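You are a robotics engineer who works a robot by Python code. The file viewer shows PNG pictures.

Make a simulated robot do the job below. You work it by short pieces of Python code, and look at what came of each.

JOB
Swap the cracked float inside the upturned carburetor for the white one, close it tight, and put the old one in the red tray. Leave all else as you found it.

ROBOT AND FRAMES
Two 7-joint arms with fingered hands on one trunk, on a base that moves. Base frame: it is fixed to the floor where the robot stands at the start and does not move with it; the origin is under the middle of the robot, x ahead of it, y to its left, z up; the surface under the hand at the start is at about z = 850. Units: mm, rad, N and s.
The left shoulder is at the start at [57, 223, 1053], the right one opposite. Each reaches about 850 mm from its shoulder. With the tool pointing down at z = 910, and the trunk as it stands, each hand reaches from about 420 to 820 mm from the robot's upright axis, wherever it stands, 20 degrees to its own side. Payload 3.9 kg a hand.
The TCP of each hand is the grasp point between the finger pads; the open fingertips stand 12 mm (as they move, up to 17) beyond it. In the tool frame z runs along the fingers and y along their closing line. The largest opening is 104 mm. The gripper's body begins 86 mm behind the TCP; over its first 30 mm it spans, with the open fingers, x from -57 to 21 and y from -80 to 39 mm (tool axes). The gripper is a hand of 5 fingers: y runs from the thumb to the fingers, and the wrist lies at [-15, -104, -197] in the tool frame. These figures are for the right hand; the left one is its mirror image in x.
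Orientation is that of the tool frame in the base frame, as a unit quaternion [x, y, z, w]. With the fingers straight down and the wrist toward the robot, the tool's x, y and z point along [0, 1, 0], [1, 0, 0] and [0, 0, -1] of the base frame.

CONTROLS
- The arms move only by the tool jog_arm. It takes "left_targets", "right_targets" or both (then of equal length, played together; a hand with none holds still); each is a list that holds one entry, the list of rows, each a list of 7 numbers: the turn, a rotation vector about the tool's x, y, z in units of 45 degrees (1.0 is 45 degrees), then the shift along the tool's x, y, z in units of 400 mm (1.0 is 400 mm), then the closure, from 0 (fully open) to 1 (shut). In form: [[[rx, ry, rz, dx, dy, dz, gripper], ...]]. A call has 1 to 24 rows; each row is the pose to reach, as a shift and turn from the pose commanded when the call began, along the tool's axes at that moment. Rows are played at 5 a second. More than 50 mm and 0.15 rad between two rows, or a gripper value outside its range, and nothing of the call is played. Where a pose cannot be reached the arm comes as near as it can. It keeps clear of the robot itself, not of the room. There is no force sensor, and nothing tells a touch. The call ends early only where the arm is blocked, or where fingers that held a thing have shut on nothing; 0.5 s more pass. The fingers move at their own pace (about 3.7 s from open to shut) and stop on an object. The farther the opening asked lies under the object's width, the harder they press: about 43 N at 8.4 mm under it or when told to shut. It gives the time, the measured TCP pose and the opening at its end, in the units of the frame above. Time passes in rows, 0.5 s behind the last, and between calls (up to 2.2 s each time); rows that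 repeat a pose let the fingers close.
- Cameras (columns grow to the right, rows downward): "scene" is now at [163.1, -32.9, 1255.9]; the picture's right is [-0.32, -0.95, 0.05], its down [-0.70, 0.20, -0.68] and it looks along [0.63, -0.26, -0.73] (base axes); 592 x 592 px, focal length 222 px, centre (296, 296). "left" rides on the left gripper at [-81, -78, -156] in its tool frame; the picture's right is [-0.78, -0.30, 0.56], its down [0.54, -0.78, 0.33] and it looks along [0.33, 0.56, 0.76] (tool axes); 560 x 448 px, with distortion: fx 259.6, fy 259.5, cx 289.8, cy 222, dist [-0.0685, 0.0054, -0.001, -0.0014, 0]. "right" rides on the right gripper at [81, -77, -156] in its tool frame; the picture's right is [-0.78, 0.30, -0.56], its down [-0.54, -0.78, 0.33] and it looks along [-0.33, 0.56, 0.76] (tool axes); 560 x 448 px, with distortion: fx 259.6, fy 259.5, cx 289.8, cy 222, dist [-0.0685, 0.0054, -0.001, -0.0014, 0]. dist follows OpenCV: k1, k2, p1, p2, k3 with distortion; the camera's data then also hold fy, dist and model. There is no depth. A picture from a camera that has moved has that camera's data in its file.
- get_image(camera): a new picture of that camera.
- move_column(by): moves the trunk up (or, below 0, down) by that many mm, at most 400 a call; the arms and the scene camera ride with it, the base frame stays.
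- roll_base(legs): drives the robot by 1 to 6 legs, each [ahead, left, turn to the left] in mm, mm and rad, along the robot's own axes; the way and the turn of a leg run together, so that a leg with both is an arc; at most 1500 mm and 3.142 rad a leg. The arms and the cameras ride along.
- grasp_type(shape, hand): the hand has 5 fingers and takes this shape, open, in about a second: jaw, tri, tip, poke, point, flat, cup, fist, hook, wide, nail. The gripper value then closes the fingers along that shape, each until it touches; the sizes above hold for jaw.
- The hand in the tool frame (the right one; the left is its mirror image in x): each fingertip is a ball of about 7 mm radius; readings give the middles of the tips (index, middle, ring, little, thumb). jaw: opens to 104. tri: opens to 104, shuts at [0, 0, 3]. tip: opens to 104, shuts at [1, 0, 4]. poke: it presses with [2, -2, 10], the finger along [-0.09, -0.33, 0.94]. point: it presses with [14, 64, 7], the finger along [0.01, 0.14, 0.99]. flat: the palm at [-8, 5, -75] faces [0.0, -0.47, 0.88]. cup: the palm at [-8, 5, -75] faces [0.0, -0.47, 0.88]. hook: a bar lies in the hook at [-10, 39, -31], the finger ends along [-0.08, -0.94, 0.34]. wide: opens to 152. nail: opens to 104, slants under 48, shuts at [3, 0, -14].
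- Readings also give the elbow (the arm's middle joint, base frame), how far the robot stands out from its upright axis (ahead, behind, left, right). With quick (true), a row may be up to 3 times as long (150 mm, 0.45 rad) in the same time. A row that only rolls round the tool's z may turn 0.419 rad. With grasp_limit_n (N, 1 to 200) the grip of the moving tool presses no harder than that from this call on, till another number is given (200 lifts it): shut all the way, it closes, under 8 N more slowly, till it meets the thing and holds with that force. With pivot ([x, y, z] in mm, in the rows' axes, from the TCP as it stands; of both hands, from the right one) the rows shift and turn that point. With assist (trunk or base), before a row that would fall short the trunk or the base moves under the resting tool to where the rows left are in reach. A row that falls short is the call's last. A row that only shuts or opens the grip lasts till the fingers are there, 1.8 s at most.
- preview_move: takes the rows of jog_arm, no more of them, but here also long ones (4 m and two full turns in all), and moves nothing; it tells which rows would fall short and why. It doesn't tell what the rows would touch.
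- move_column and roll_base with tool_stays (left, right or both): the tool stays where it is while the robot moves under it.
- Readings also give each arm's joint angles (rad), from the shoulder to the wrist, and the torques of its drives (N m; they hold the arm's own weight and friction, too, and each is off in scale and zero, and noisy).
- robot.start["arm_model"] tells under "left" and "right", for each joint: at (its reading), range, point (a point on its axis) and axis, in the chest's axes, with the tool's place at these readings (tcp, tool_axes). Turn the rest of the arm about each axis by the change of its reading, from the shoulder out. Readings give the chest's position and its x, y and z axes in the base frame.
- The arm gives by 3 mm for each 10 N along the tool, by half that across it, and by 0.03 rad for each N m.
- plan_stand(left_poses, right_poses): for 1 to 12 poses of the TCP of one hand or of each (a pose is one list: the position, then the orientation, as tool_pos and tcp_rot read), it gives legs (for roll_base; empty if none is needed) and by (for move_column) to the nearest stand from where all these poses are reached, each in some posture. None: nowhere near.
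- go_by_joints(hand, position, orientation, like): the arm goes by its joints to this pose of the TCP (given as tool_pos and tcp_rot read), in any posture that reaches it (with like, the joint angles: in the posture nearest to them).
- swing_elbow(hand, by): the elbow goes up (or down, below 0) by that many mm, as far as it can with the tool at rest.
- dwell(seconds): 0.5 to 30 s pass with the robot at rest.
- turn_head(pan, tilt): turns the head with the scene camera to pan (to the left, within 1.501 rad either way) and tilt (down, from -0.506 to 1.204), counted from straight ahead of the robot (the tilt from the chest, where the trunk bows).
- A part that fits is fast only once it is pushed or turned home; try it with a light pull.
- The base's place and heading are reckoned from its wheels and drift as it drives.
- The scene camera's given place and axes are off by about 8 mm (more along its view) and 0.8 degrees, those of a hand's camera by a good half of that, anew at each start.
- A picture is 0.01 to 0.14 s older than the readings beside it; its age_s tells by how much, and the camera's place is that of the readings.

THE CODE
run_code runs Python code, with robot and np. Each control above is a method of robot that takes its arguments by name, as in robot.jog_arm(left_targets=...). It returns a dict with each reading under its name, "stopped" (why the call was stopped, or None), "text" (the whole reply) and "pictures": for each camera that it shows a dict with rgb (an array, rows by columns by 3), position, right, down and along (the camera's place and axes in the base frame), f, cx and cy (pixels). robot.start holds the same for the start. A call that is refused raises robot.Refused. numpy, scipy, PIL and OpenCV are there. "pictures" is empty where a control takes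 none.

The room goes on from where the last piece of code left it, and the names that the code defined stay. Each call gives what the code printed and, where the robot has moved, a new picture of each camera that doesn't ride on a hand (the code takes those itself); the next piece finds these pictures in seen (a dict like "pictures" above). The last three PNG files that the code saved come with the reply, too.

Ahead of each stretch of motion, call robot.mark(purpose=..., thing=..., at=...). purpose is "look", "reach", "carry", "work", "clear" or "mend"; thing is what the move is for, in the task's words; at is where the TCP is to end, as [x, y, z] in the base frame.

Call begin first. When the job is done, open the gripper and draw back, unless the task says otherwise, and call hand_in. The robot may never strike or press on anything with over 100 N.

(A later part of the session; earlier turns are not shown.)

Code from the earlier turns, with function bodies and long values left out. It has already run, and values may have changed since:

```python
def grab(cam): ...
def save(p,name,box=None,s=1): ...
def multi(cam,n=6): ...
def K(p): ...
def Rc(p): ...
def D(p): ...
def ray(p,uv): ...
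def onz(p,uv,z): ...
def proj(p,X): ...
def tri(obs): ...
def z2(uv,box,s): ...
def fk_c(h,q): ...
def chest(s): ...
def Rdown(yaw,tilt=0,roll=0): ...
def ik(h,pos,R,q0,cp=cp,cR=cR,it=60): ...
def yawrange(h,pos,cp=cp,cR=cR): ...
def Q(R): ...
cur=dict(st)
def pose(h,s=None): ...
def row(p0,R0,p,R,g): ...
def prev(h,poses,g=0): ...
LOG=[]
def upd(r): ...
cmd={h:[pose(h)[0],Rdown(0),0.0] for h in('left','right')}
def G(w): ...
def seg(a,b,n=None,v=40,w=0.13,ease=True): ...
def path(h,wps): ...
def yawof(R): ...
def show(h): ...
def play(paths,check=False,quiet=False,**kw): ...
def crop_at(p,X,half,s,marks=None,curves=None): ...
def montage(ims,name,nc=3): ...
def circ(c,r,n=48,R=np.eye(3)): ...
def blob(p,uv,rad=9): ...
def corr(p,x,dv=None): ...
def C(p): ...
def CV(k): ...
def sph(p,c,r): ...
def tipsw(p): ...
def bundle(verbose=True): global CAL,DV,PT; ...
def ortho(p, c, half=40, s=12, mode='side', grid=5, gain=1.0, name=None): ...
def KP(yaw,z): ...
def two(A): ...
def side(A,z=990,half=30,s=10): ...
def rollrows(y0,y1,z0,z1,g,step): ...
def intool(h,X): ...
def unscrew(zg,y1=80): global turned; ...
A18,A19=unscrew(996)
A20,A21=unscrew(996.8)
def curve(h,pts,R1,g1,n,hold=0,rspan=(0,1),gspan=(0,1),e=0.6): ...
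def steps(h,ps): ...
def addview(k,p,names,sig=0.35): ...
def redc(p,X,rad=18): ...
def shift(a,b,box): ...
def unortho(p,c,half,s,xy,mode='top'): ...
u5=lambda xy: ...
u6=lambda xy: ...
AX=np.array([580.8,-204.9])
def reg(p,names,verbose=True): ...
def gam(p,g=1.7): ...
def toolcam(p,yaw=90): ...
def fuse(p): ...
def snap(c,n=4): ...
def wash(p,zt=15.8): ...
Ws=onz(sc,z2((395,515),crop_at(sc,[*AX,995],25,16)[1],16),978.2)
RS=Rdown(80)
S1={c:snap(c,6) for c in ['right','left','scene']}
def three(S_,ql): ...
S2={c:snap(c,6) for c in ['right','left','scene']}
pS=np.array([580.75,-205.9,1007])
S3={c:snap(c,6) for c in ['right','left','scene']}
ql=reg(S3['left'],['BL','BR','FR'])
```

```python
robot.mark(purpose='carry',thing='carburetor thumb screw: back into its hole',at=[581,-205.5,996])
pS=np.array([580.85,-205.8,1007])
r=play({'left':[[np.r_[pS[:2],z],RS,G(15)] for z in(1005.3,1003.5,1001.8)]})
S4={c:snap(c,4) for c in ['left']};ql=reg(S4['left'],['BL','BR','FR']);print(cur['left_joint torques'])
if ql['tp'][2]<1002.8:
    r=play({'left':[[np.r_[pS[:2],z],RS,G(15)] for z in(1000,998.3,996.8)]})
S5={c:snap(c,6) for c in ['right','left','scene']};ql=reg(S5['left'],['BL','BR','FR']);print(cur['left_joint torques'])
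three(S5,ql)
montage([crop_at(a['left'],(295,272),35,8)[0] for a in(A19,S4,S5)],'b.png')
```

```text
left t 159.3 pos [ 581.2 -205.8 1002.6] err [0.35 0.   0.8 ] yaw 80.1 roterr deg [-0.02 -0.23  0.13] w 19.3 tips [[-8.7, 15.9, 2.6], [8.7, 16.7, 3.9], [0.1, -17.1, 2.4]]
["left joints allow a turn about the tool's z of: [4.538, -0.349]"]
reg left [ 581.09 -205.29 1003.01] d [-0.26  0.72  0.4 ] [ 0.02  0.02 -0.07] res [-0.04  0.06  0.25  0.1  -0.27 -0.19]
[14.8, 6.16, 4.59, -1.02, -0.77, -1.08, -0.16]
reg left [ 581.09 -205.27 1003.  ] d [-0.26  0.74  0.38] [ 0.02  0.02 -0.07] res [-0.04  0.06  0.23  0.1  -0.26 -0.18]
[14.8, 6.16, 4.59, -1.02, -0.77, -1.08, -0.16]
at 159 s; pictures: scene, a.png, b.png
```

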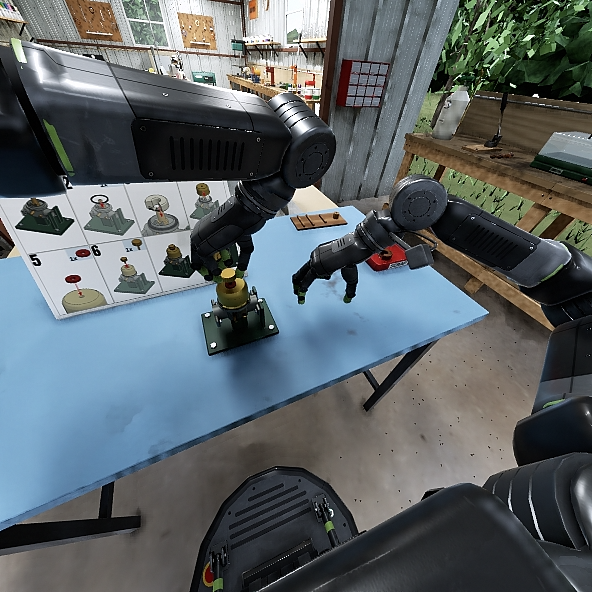

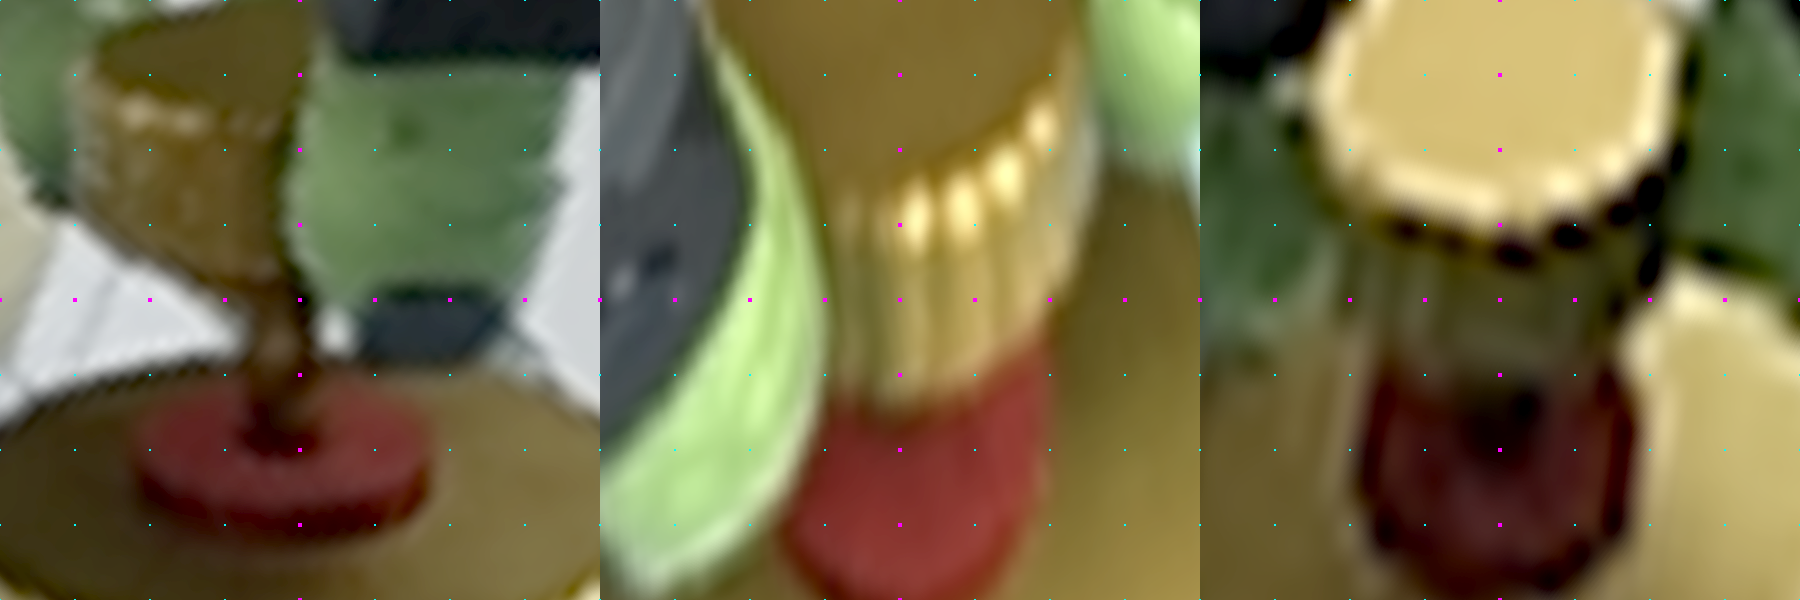

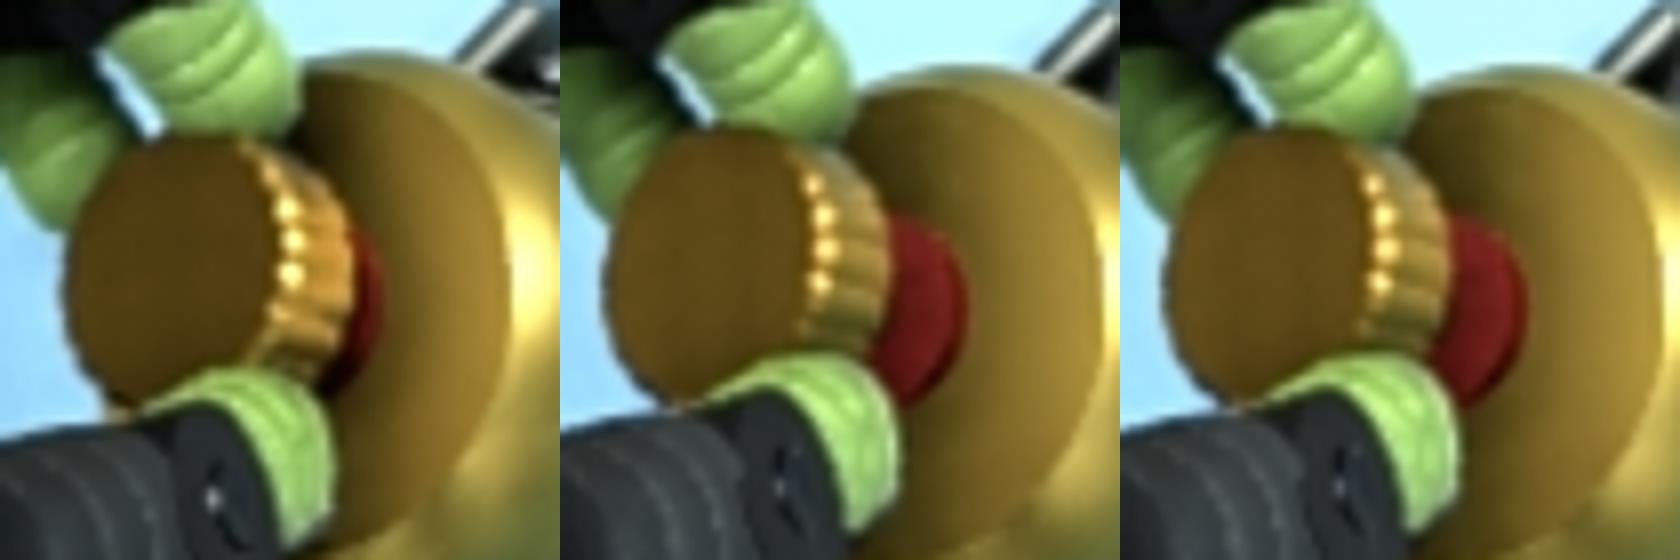

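```python
r=play({'left':[[np.r_[pS[:2],z],RS,G(15)] for z in(1000,998,996.3,995)]})
S6={c:snap(c,6) for c in ['right','left','scene']};ql=reg(S6['left'],['BL','BR','FR']);print(cur['left_joint torques'])
three(S6,ql)
montage([crop_at(a['left'],(295,272),35,8)[0] for a in(A19,S5,S6)],'b.png')
```

```text
left t 160.3 pos [ 583.3 -206.2  995.6] err [ 2.45 -0.4   0.6 ] yaw 80.2 roterr deg [ 0.09 -0.24  0.24] w 19.4 tips [[-8.7, 15.9, 2.6], [8.7, 16.7, 3.9], [0.1, -17.1, 2.4]]
["left joints allow a turn about the tool's z of: [4.538, -0.349]"]
reg left [ 582.31 -205.77  995.69] d [-0.8   0.66 -0.02] [-0.03  0.06 -0.18] res [ 0.25  0.1   0.19  0.1  -0.46 -0.19]
[13.57, 5.39, 4.86, 0.34, -0.21, -1.15, -0.21]
at 160 s; pictures: scene, a.png, b.png
```

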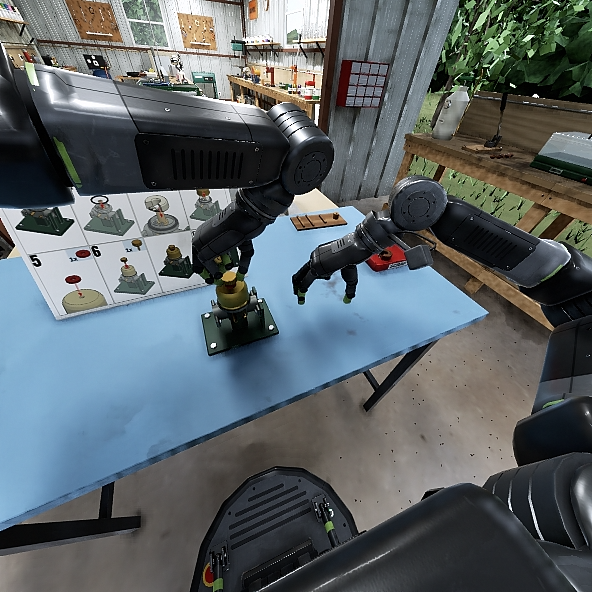

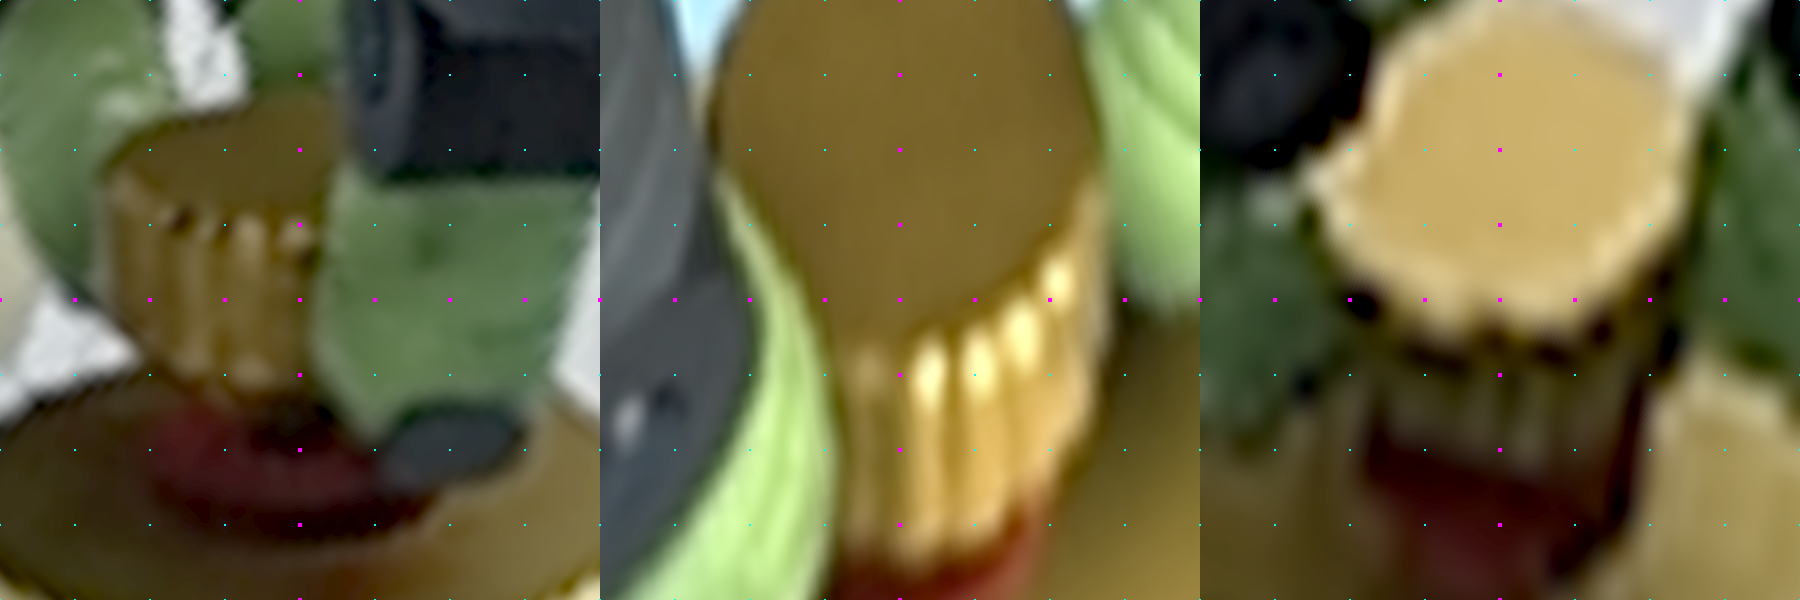

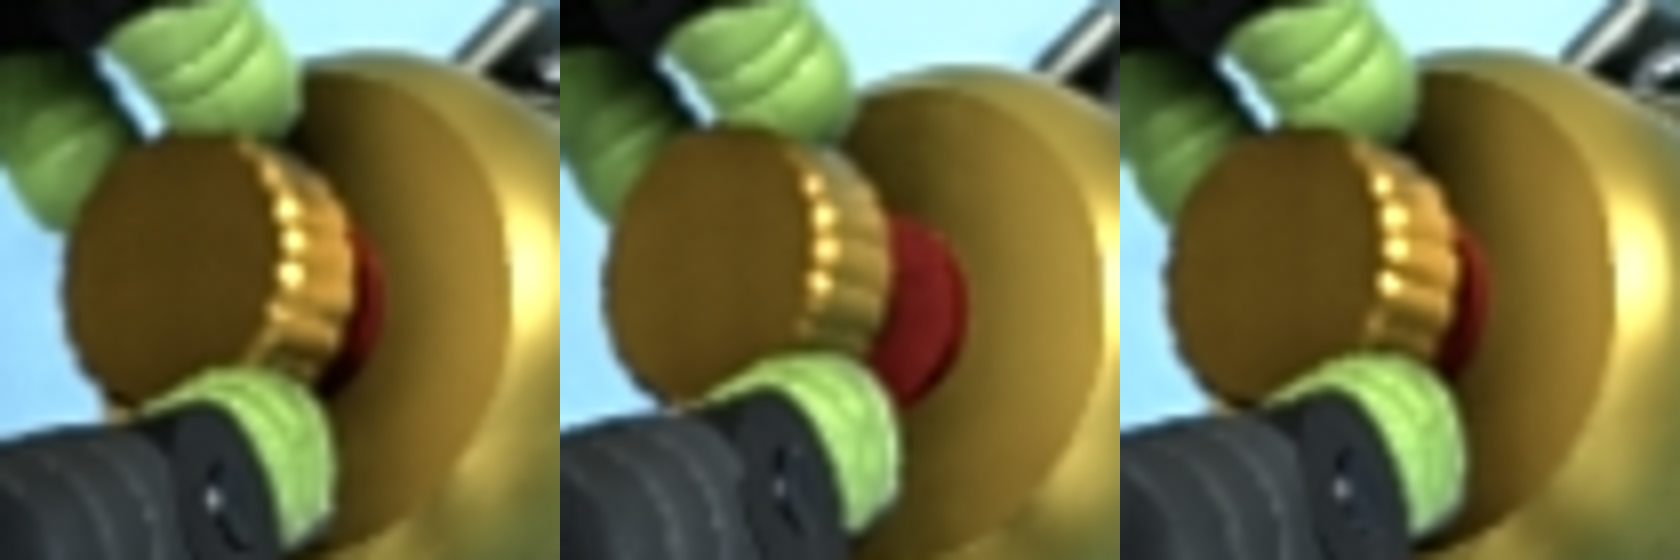

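```python
AX=np.array([580.8,-204.7]);offL=np.array([0.8,1.0,0])
robot.mark(purpose='work',thing='carburetor thumb screw: screw in',at=[580.8,-204.7,993])
r=play({'left':[[*KP(80,994.2),G(15)]]+rollrows(80,-110,994.2,993.4,G(15),14)});tin=190
T0={c:snap(c) for c in ['right','left']};ql=reg(T0['left'],['BL','FL']);print(cur['left_joint torques'])
def sideR(A): return ortho(C(A['right']),[*AX,990],30,10,gain=1.7)
montage([sideR(S6),sideR(T0)],'a.png')
montage([crop_at(a['left'],(295,272),35,8)[0] for a in(A20,A18,T0)],'b.png')
```

```text
left t 163.7 pos [ 580.7 -202.7  995.6] err [0.31 0.79 2.2 ] yaw -110.0 roterr deg [-0.31 -0.41 -0.04] w 18.2 tips [[-10.2, 15.7, 4.0], [8.7, 16.7, 3.9], [0.8, -16.9, 3.2]]
["left joints allow a turn about the tool's z of: [1.396, -3.665]"]
reg left [ 579.77 -203.51  994.71] d [-0.71 -0.51 -0.35] [-0.02  0.04  0.12] res [ 0.32  0.15 -0.3  -0.18]
[14.82, -1.82, 5.78, 2.14, -0.15, 0.56, -0.22]
at 164 s; pictures: scene, a.png, b.png
```

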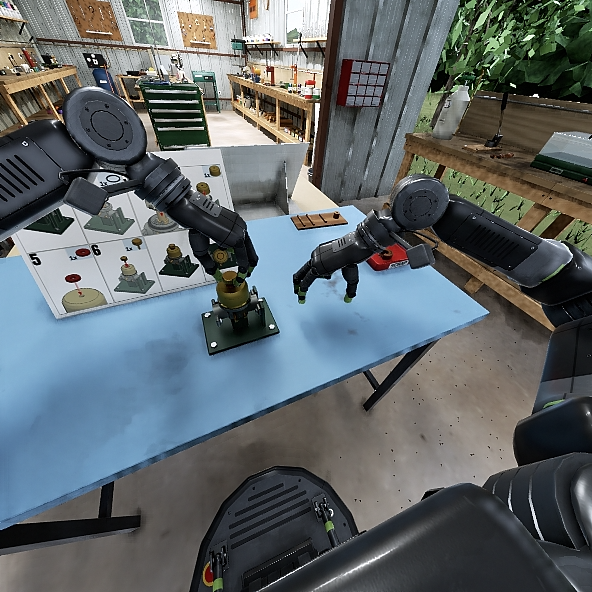

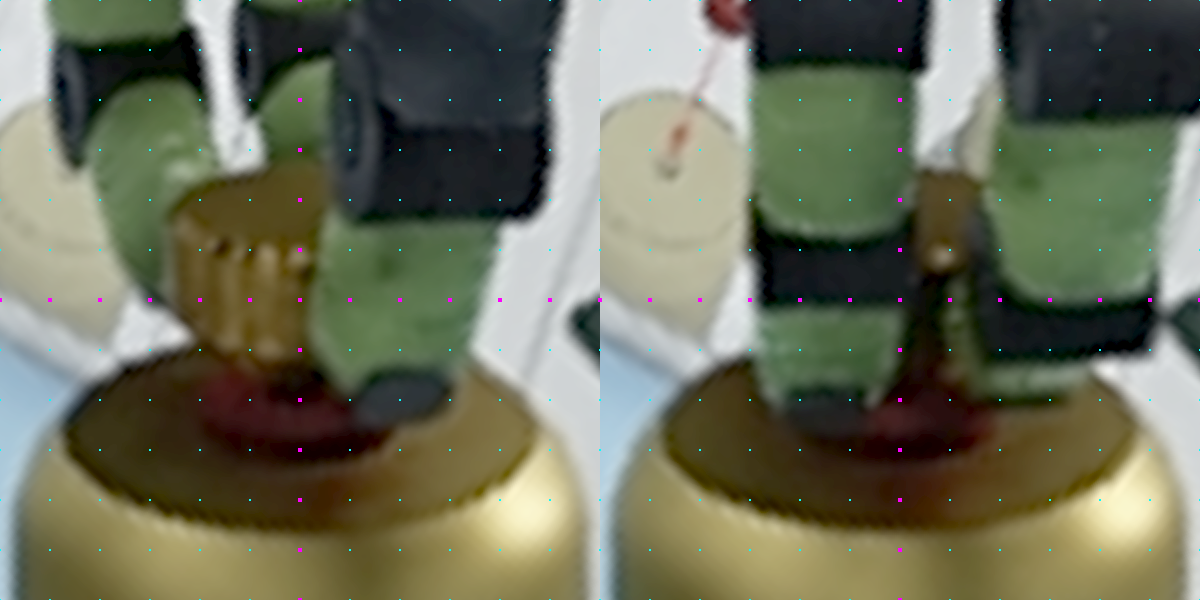

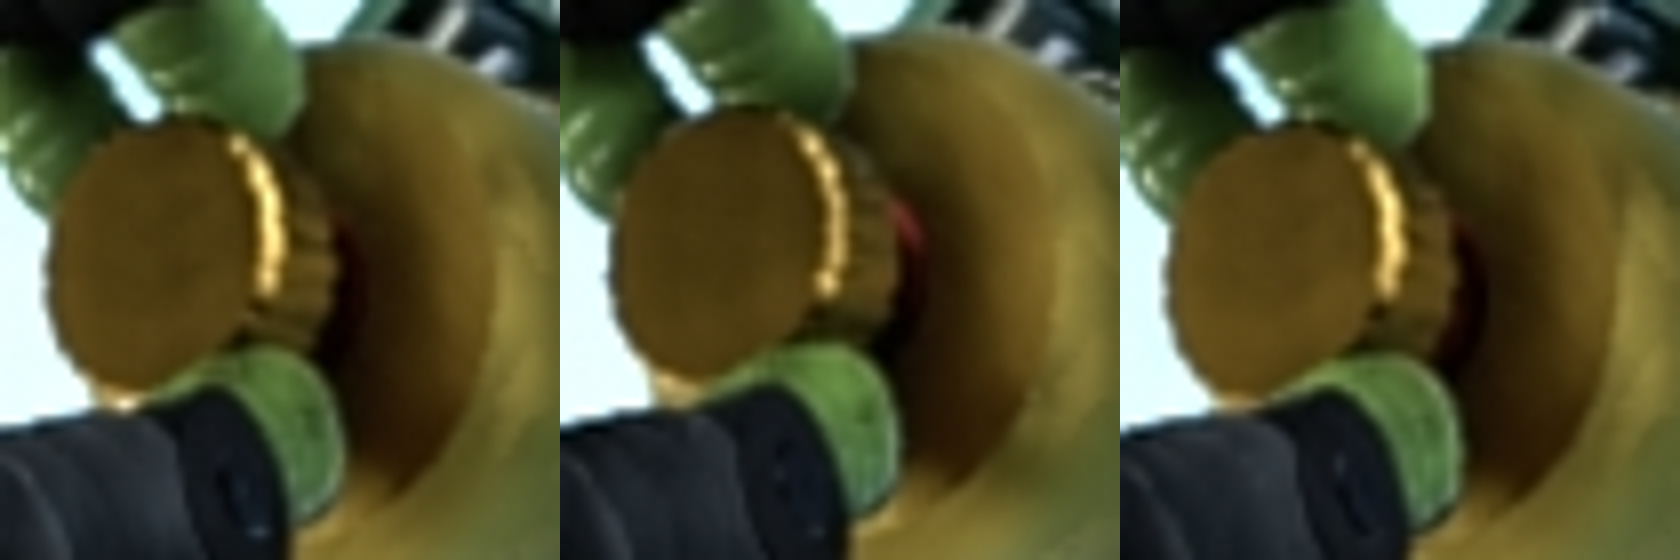

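```python
offL=np.array([0.2,1.0,0])
def screw(zg,y1=-110,lim=18,turn=True):
    global tin
    y0=yawof(cmd['left'][1]);z0=cmd['left'][0][2]
    ps=[[cmd['left'][0],cmd['left'][1],G(41)]]+rollrows(y0,80,z0+1,zg,G(41),19)
    p,R=KP(80,zg);ps+=[[p,R,G(33)],[p,R,G(15)]]
    r=play({'left':ps},grasp_limit_n=lim)
    a={c:snap(c) for c in ['left','right']};a['q']=reg(a['left'],['BL','BR','FR'])
    if r['stopped'] or not turn: return a,None
    play({'left':rollrows(80,y1,zg,zg-0.7,G(15),16)});tin+=80-y1
    b={c:snap(c) for c in ['left','right']}
    print(tin,intool('left',[*AX,990]),cur['left_joint torques'])
    return a,b
T1,T2=screw(996.0)
T3,T4=screw(995.5)
montage([sideR(S6),sideR(T1),sideR(T3)],'a.png')
montage([crop_at(a['left'],(295,272),35,6)[0] for a in(T1,T2,T3,T4)],'b.png',4)
```

```text
left t 168.9 pos [ 581.  -205.6  995.9] err [ 0.18  0.12 -0.1 ] yaw 80.1 roterr deg [0.   0.   0.13] w 24.1 tips [[-9.1, 17.1, 2.7], [9.4, 17.1, 2.1], [-0.6, -16.8, 1.9]]
["left joints allow a turn about the tool's z of: [4.538, -0.349]"]
reg left [ 580.47 -205.65  996.11] d [0.41 0.08 0.1 ] [-0.    0.01 -0.07] res [-0.1   0.16  0.43  0.14 -0.35 -0.3 ]
left t 171.9 pos [ 582.  -202.1  997.2] err [1.05 1.59 1.9 ] yaw -110.0 roterr deg [-0.47 -0.03 -0.04] w 23.3 tips [[-9.1, 17.1, 2.7], [9.1, 17.1, 3.5], [-0.6, -16.8, 1.9]]
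["left joints allow a turn about the tool's z of: [1.222, -3.665]"]
380 [-0.26  2.8   7.22] [17.48, -1.57, 6.45, 2.89, 0.78, 0.02, -0.09]
left t 176.9 pos [ 581.5 -205.1  994.5] err [ 0.68  0.62 -1.  ] yaw 80.0 roterr deg [0.   0.   0.02] w 23.0 tips [[-7.6, 16.4, 3.0], [9.1, 17.1, 3.5], [-0.6, -16.8, 1.9]]
["left joints allow a turn about the tool's z of: [4.538, -0.349]"]
reg left [ 581.68 -206.15  995.11] d [-0.06 -0.75  0.32] [-0.05  0.04 -0.15] res [ 0.11  0.06  0.34  0.14 -0.43 -0.17]
left t 179.8 pos [ 581.8 -203.   997.2] err [0.85 0.69 2.4 ] yaw -110.0 roterr deg [-0.23  0.04 -0.04] w 22.0 tips [[-7.8, 18.2, 4.2], [9.0, 18.6, 2.7], [-0.1, -16.1, 1.9]]
["left joints allow a turn about the tool's z of: [1.222, -3.665]"]
570 [-0.36  1.91  7.21] [16.88, -2.19, 7.21, 2.02, 0.16, 1.21, -0.14]
at 180 s; pictures: scene, a.png, b.png
```

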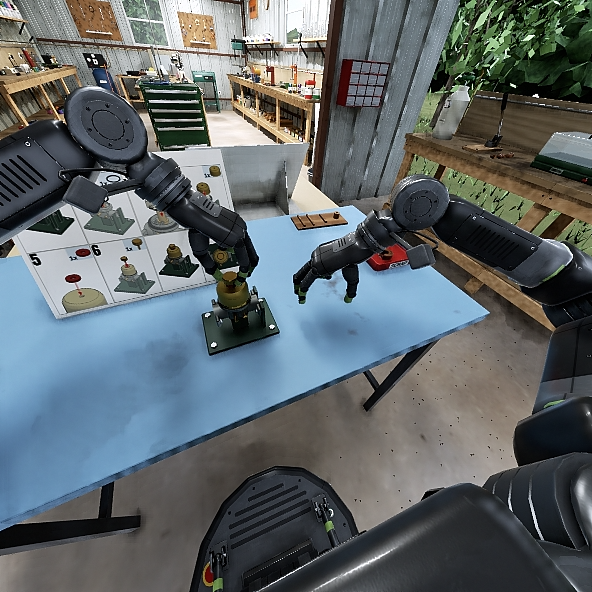

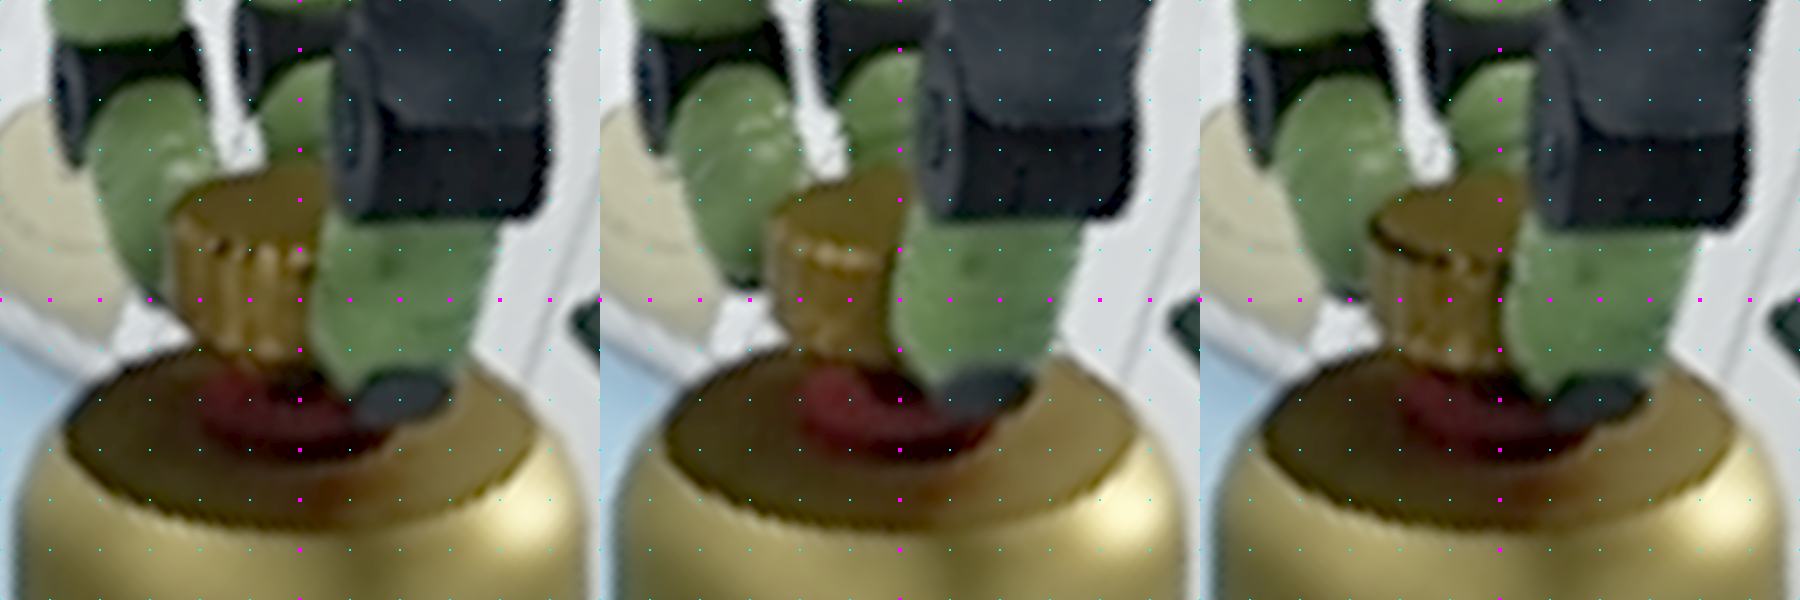

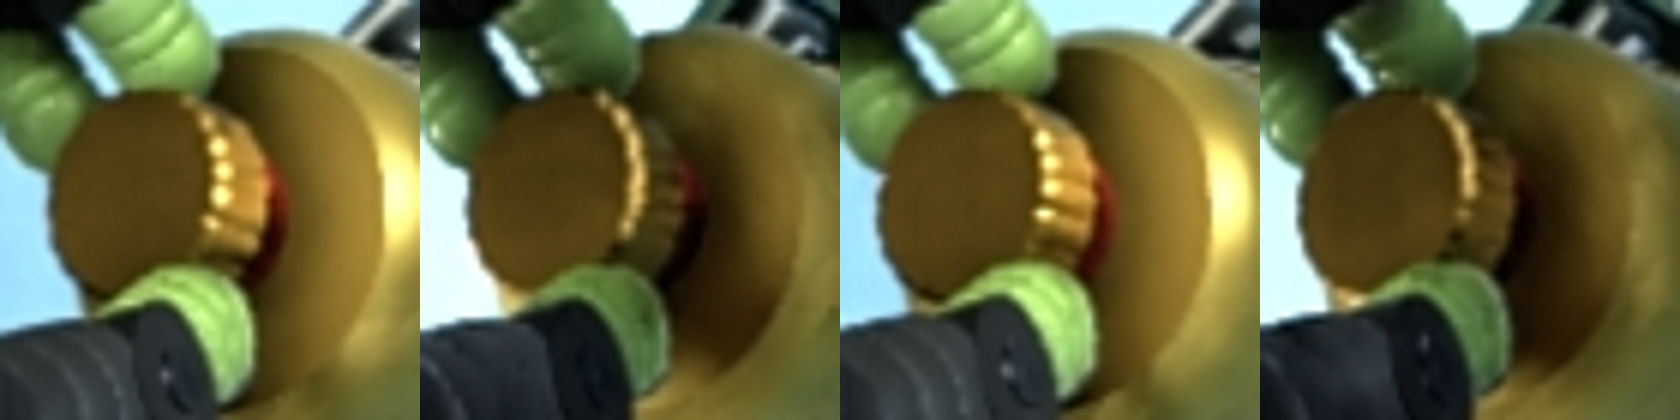

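```python
T5,T6=screw(994.8)
T7,T8=screw(994.3)
T9,T10=screw(993.8)
montage([sideR(T5),sideR(T7),sideR(T9)],'a.png')
montage([crop_at(a['left'],(295,272),35,6)[0] for a in(T5,T7,T9,T6,T8,T10)],'b.png',3)
```

```text
left t 185.2 pos [ 580.3 -206.3  994.9] err [-0.52 -0.58  0.1 ] yaw 80.0 roterr deg [ 0.1  -0.12  0.02] w 22.2 tips [[-8.7, 16.9, 4.0], [9.1, 17.4, 3.1], [0.4, -17.3, 1.8]]
["left joints allow a turn about the tool's z of: [4.538, -0.349]"]
reg left [ 580.72 -205.75  994.09] d [ 0.47  0.36 -0.42] [-0.02  0.02 -0.11] res [ 0.07  0.23  0.39  0.07 -0.43 -0.3 ]
left t 188.1 pos [ 581.6 -204.5  993.6] err [ 0.65 -0.81 -0.5 ] yaw -110.1 roterr deg [-0.02 -0.11 -0.15] w 21.2 tips [[-9.4, 17.9, 3.2], [9.1, 17.4, 3.1], [0.4, -17.3, 1.8]]
["left joints allow a turn about the tool's z of: [1.222, -3.665]"]
760 [-0.69  0.46  3.6 ] [17.65, -1.31, 7.44, 2.43, 0.9, 0.03, -0.07]
left t 193.6 pos [ 581.2 -205.2  995.3] err [0.38 0.52 1.  ] yaw 80.0 roterr deg [-0.02 -0.23  0.02] w 20.3 tips [[-8.9, 15.8, 4.0], [9.0, 16.0, 2.9], [-0.4, -18.0, 3.7]]
["left joints allow a turn about the tool's z of: [4.538, -0.349]"]
reg left [ 581.37 -205.14  994.56] d [ 0.28  0.22 -0.18] [-0.03  0.02 -0.09] res [ 0.2   0.06  0.11 -0.01 -0.26 -0.06]
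left t 196.5 pos [ 581.7 -203.4  995.4] err [0.75 0.29 1.8 ] yaw -110.0 roterr deg [ 0.    0.   -0.04] w 19.8 tips [[-7.9, 17.0, 4.4], [9.1, 16.7, 4.5], [0.1, -16.9, 2.8]]
["left joints allow a turn about the tool's z of: [1.222, -3.665]"]
950 [-0.4   1.53  5.4 ] [16.25, 0.36, 6.48, 2.28, -0.03, 0.44, -0.12]
left t 201.7 pos [ 581.  -206.8  993.5] err [ 0.18 -1.08 -0.3 ] yaw 80.0 roterr deg [-0.01 -0.11  0.02] w 23.3 tips [[-9.5, 17.2, 3.1], [8.2, 18.4, 3.0], [-1.5, -16.6, 1.5]]
["left joints allow a turn about the tool's z of: [4.538, -0.349]"]
reg left [ 580.98 -206.37  994.12] d [-0.01  0.37  0.31] [-0.01  0.03 -0.13] res [ 0.05  0.05  0.31  0.16 -0.38 -0.24]
left t 204.6 pos [ 582.4 -202.8  992.6] err [ 1.45  0.89 -0.5 ] yaw -110.1 roterr deg [-0.43  0.19 -0.15] w 23.2 tips [[-7.9, 17.5, 3.1], [8.7, 17.7, 3.4], [-1.5, -16.6, 1.5]]
["left joints allow a turn about the tool's z of: [1.222, -3.665]"]
1140 [-0.85  2.31  2.62] [16.75, -2.88, 7.15, 2.08, 0.41, 1.59, -0.19]
at 205 s; pictures: scene, a.png, b.png
```

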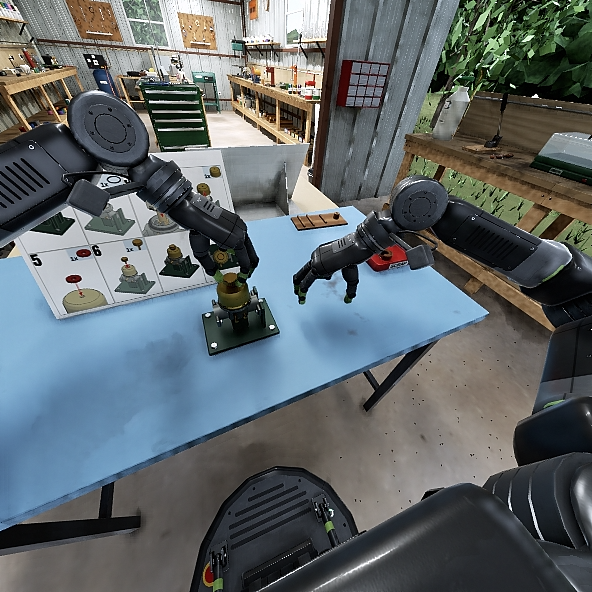

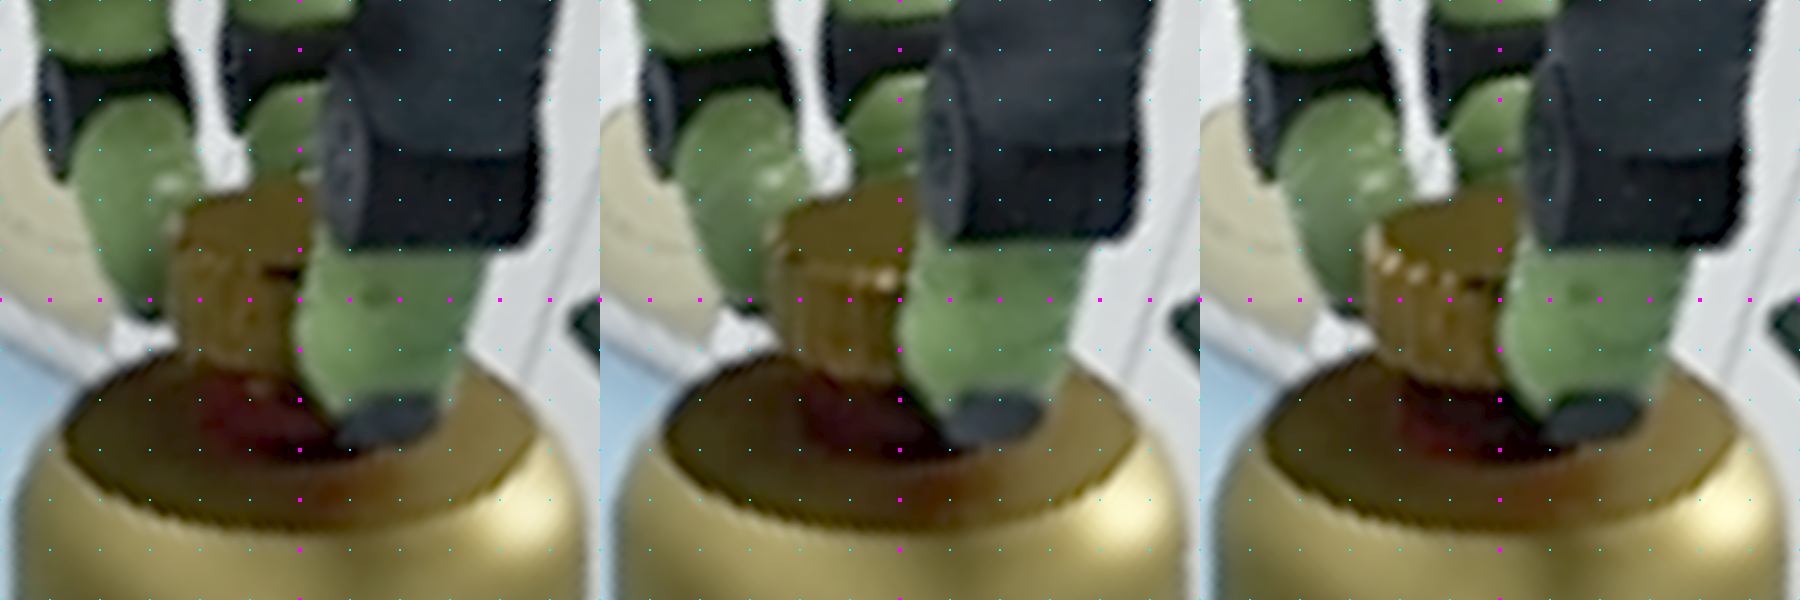

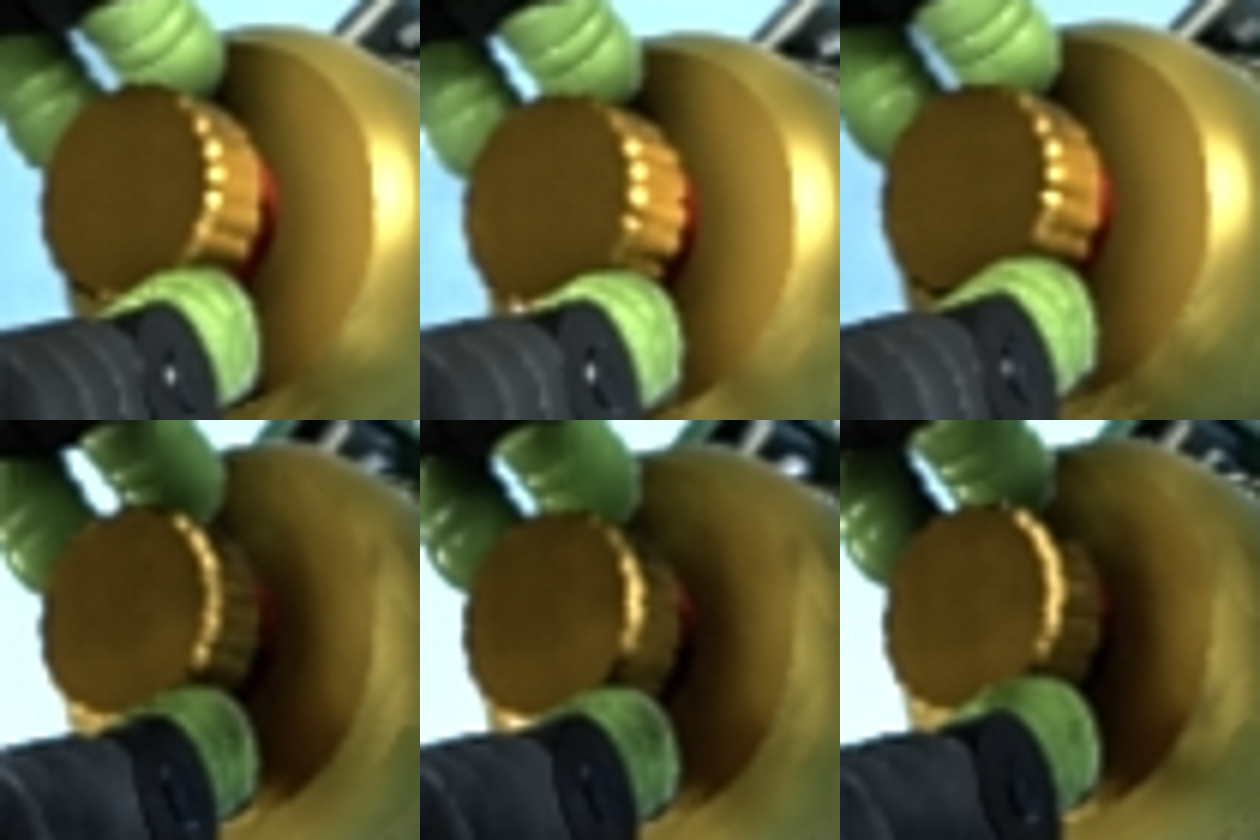

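```python
T11,T12=screw(993.2,lim=22)
print([l['left_joint torques'] for l in LOG[-1:]])
montage([crop_at(a['left'],(295,272),35,8)[0] for a in(T10,T11,T12)],'b.png',3)
```

```text
left t 209.8 pos [ 580.9 -206.6  993.5] err [ 0.08 -0.88  0.3 ] yaw 79.9 roterr deg [ 0.1  -0.12 -0.1 ] w 18.4 tips [[-10.6, 16.8, 3.8], [9.3, 16.3, 2.4], [0.0, -17.5, 2.8]]
["left joints allow a turn about the tool's z of: [4.538, -0.349]"]
reg left [ 581.79 -205.64  993.33] d [0.63 0.53 0.13] [-0.01  0.01 -0.16] res [ 0.1   0.04  0.33  0.2  -0.42 -0.3 ]
left t 212.7 pos [ 581.4 -203.8  993.6] err [ 0.45 -0.11  1.1 ] yaw -110.0 roterr deg [-0.29 -0.3  -0.04] w 18.4 tips [[-9.5, 15.8, 3.7], [9.3, 16.3, 2.4], [0.0, -17.5, 2.8]]
["left joints allow a turn about the tool's z of: [1.222, -3.665]"]
1330 [-0.28  1.04  3.6 ] [17.06, -2.07, 6.9, 2.01, 0.07, 1.04, -0.16]
[[17.06, -2.07, 6.9, 2.01, 0.07, 1.04, -0.16]]
at 213 s; pictures: scene, b.png
```

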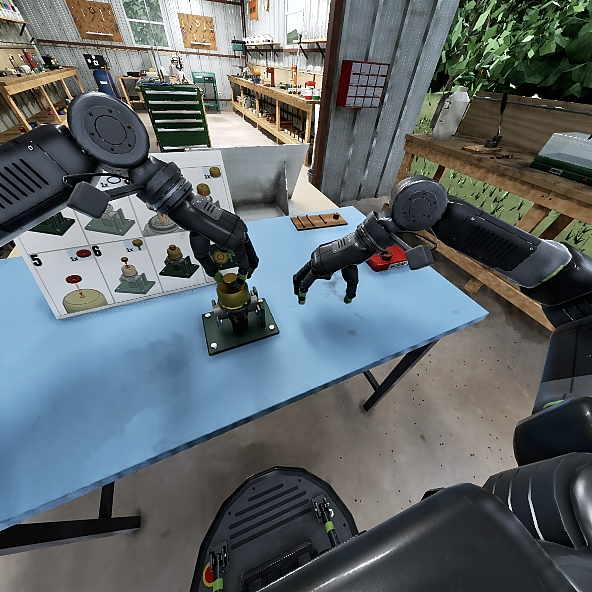

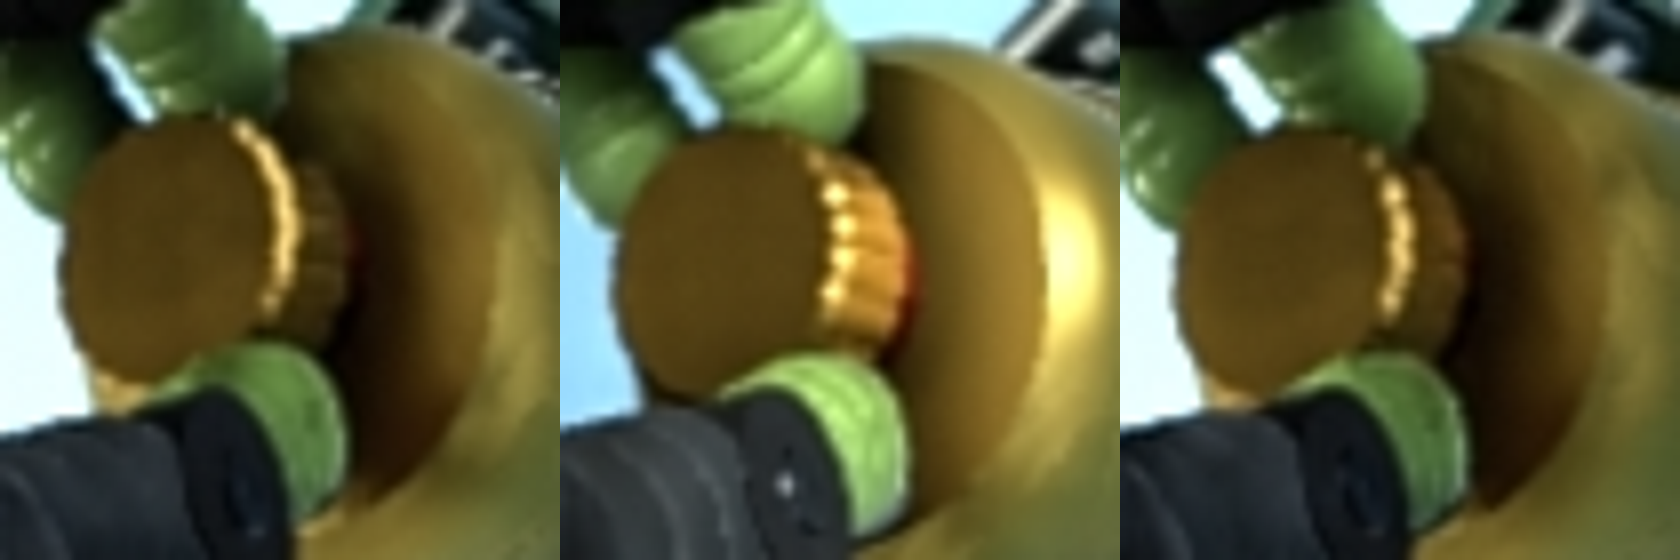

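```python
offL=np.array([-0.3,1.0,0])
robot.mark(purpose='work',thing='carburetor thumb screw: tighten',at=[580.8,-204.7,992.5])
T13,_=screw(992.7,lim=40,turn=False)
def wrench(h='left'):
    cp_,cR_=chest(cur);p,R,pts,ax=fk_c(h,cur[h+'_joint angles']);return np.vstack([cR_@np.cross(ax,p-pts).T/1000,cR_@ax.T])
print(cur['left_joint torques'])
play({'left':rollrows(80,-10,992.7,992.4,G(15),13)});tin+=90
T14={c:snap(c) for c in ['left','right']};print(tin,cur['left_joint torques'])
montage([crop_at(a['left'],(295,272),35,8)[0] for a in(T13,T14)],'b.png',3)
montage([sideR(T13),sideR(T14)],'a.png')
```

```text
left t 217.5 pos [ 578.9 -206.2  993.8] err [-1.43 -0.57  1.1 ] yaw 80.2 roterr deg [-0.24 -0.09  0.24] w 19.0 tips [[-10.7, 15.9, 3.0], [4.9, 16.7, 3.0], [1.4, -15.9, 2.2]]
["left joints allow a turn about the tool's z of: [4.538, -0.349]"]
reg left [ 579.09 -205.8   993.13] d [-0.03  0.05 -0.15] [-0.    0.02 -0.09] res [-0.06  0.1   0.3   0.22 -0.26 -0.32]
[14.45, 6.87, 4.13, -1.11, -1.44, -1.17, -0.11]
left t 219.4 pos [ 579.6 -203.6  994.2] err [-0.27  0.63  1.8 ] yaw -9.7 roterr deg [ 0.24 -0.1   0.34] w 20.8 tips [[-7.7, 18.2, 3.8], [11.9, 15.1, 1.7], [-2.0, -16.0, 1.9]]
["left joints allow a turn about the tool's z of: [3.142, -1.92]"]
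1420 [13.16, 1.03, 6.48, -0.88, -1.81, 1.12, 0.01]
at 219 s; pictures: scene, b.png, a.png
```

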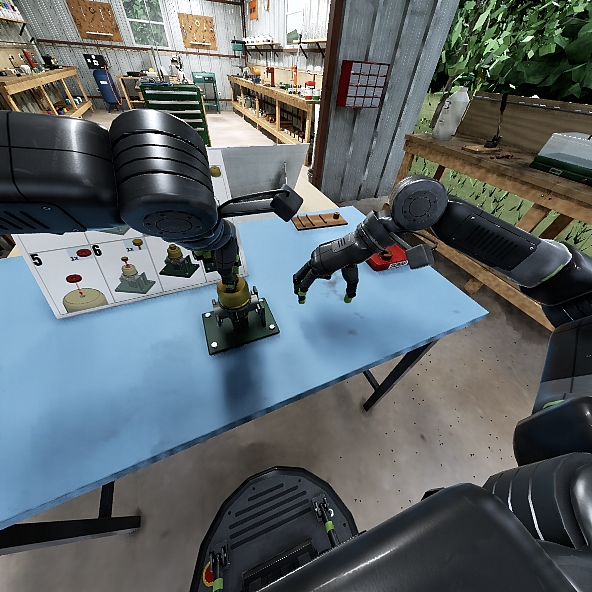

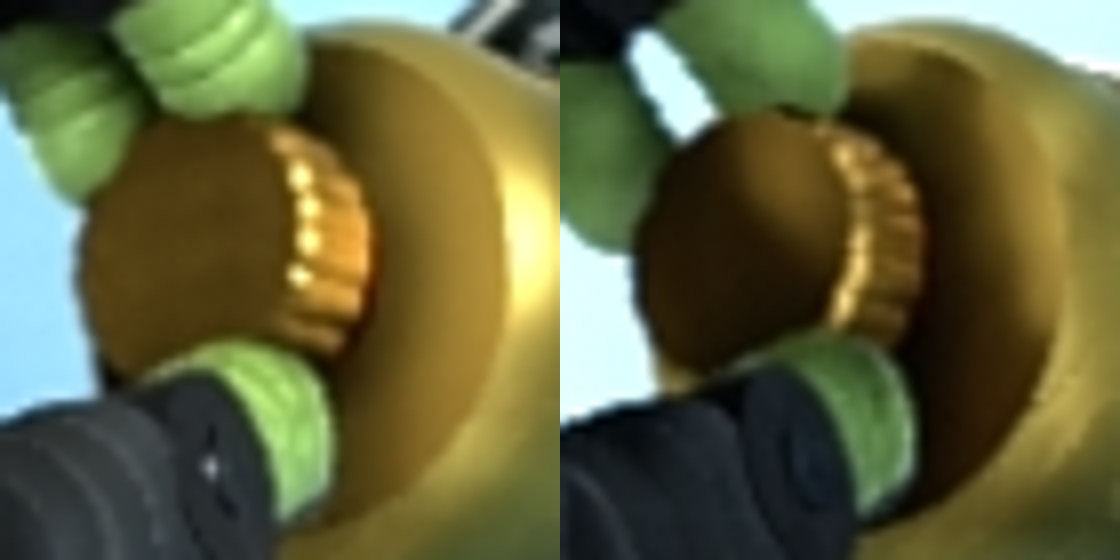

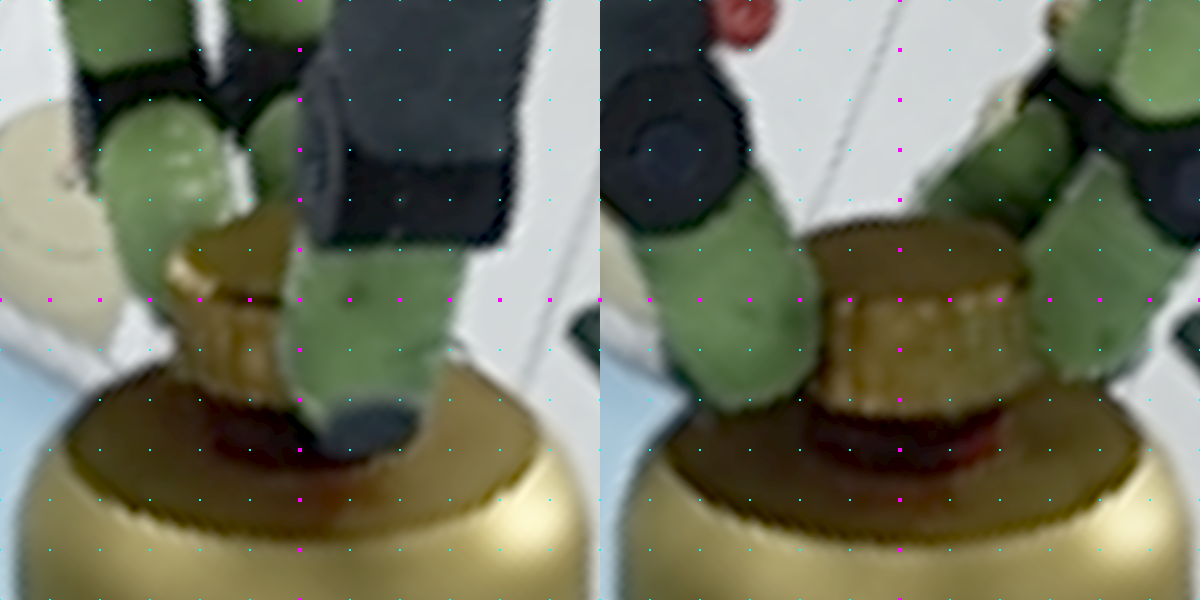

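```python
play({'left':rollrows(-10,-32,992.4,992.4,G(15),7.5)});tin+=22
T15={c:snap(c,6) for c in ['left','right']};print(tin,cur['left_joint torques'])
montage([crop_at(gam(a['left'],1.3),(295,272),30,11)[0] for a in(T14,T15)],'b.png',3)
def sideZ(A): return ortho(C(A['right']),[*AX,986],20,15,gain=1.9,grid=0)
montage([sideZ(T14),sideZ(T15)],'a.png')
```

```text
left t 220.4 pos [ 581.  -203.2  993.5] err [0.89 0.72 1.1 ] yaw -31.9 roterr deg [ 0.17 -0.3   0.05] w 20.7 tips [[-7.7, 18.2, 3.8], [10.5, 15.0, 1.7], [-2.0, -16.0, 1.9]]
["left joints allow a turn about the tool's z of: [2.618, -2.443]"]
1442 [13.69, -1.02, 6.85, 0.37, -1.09, 1.6, -0.19]
at 220 s; pictures: scene, b.png, a.png
```

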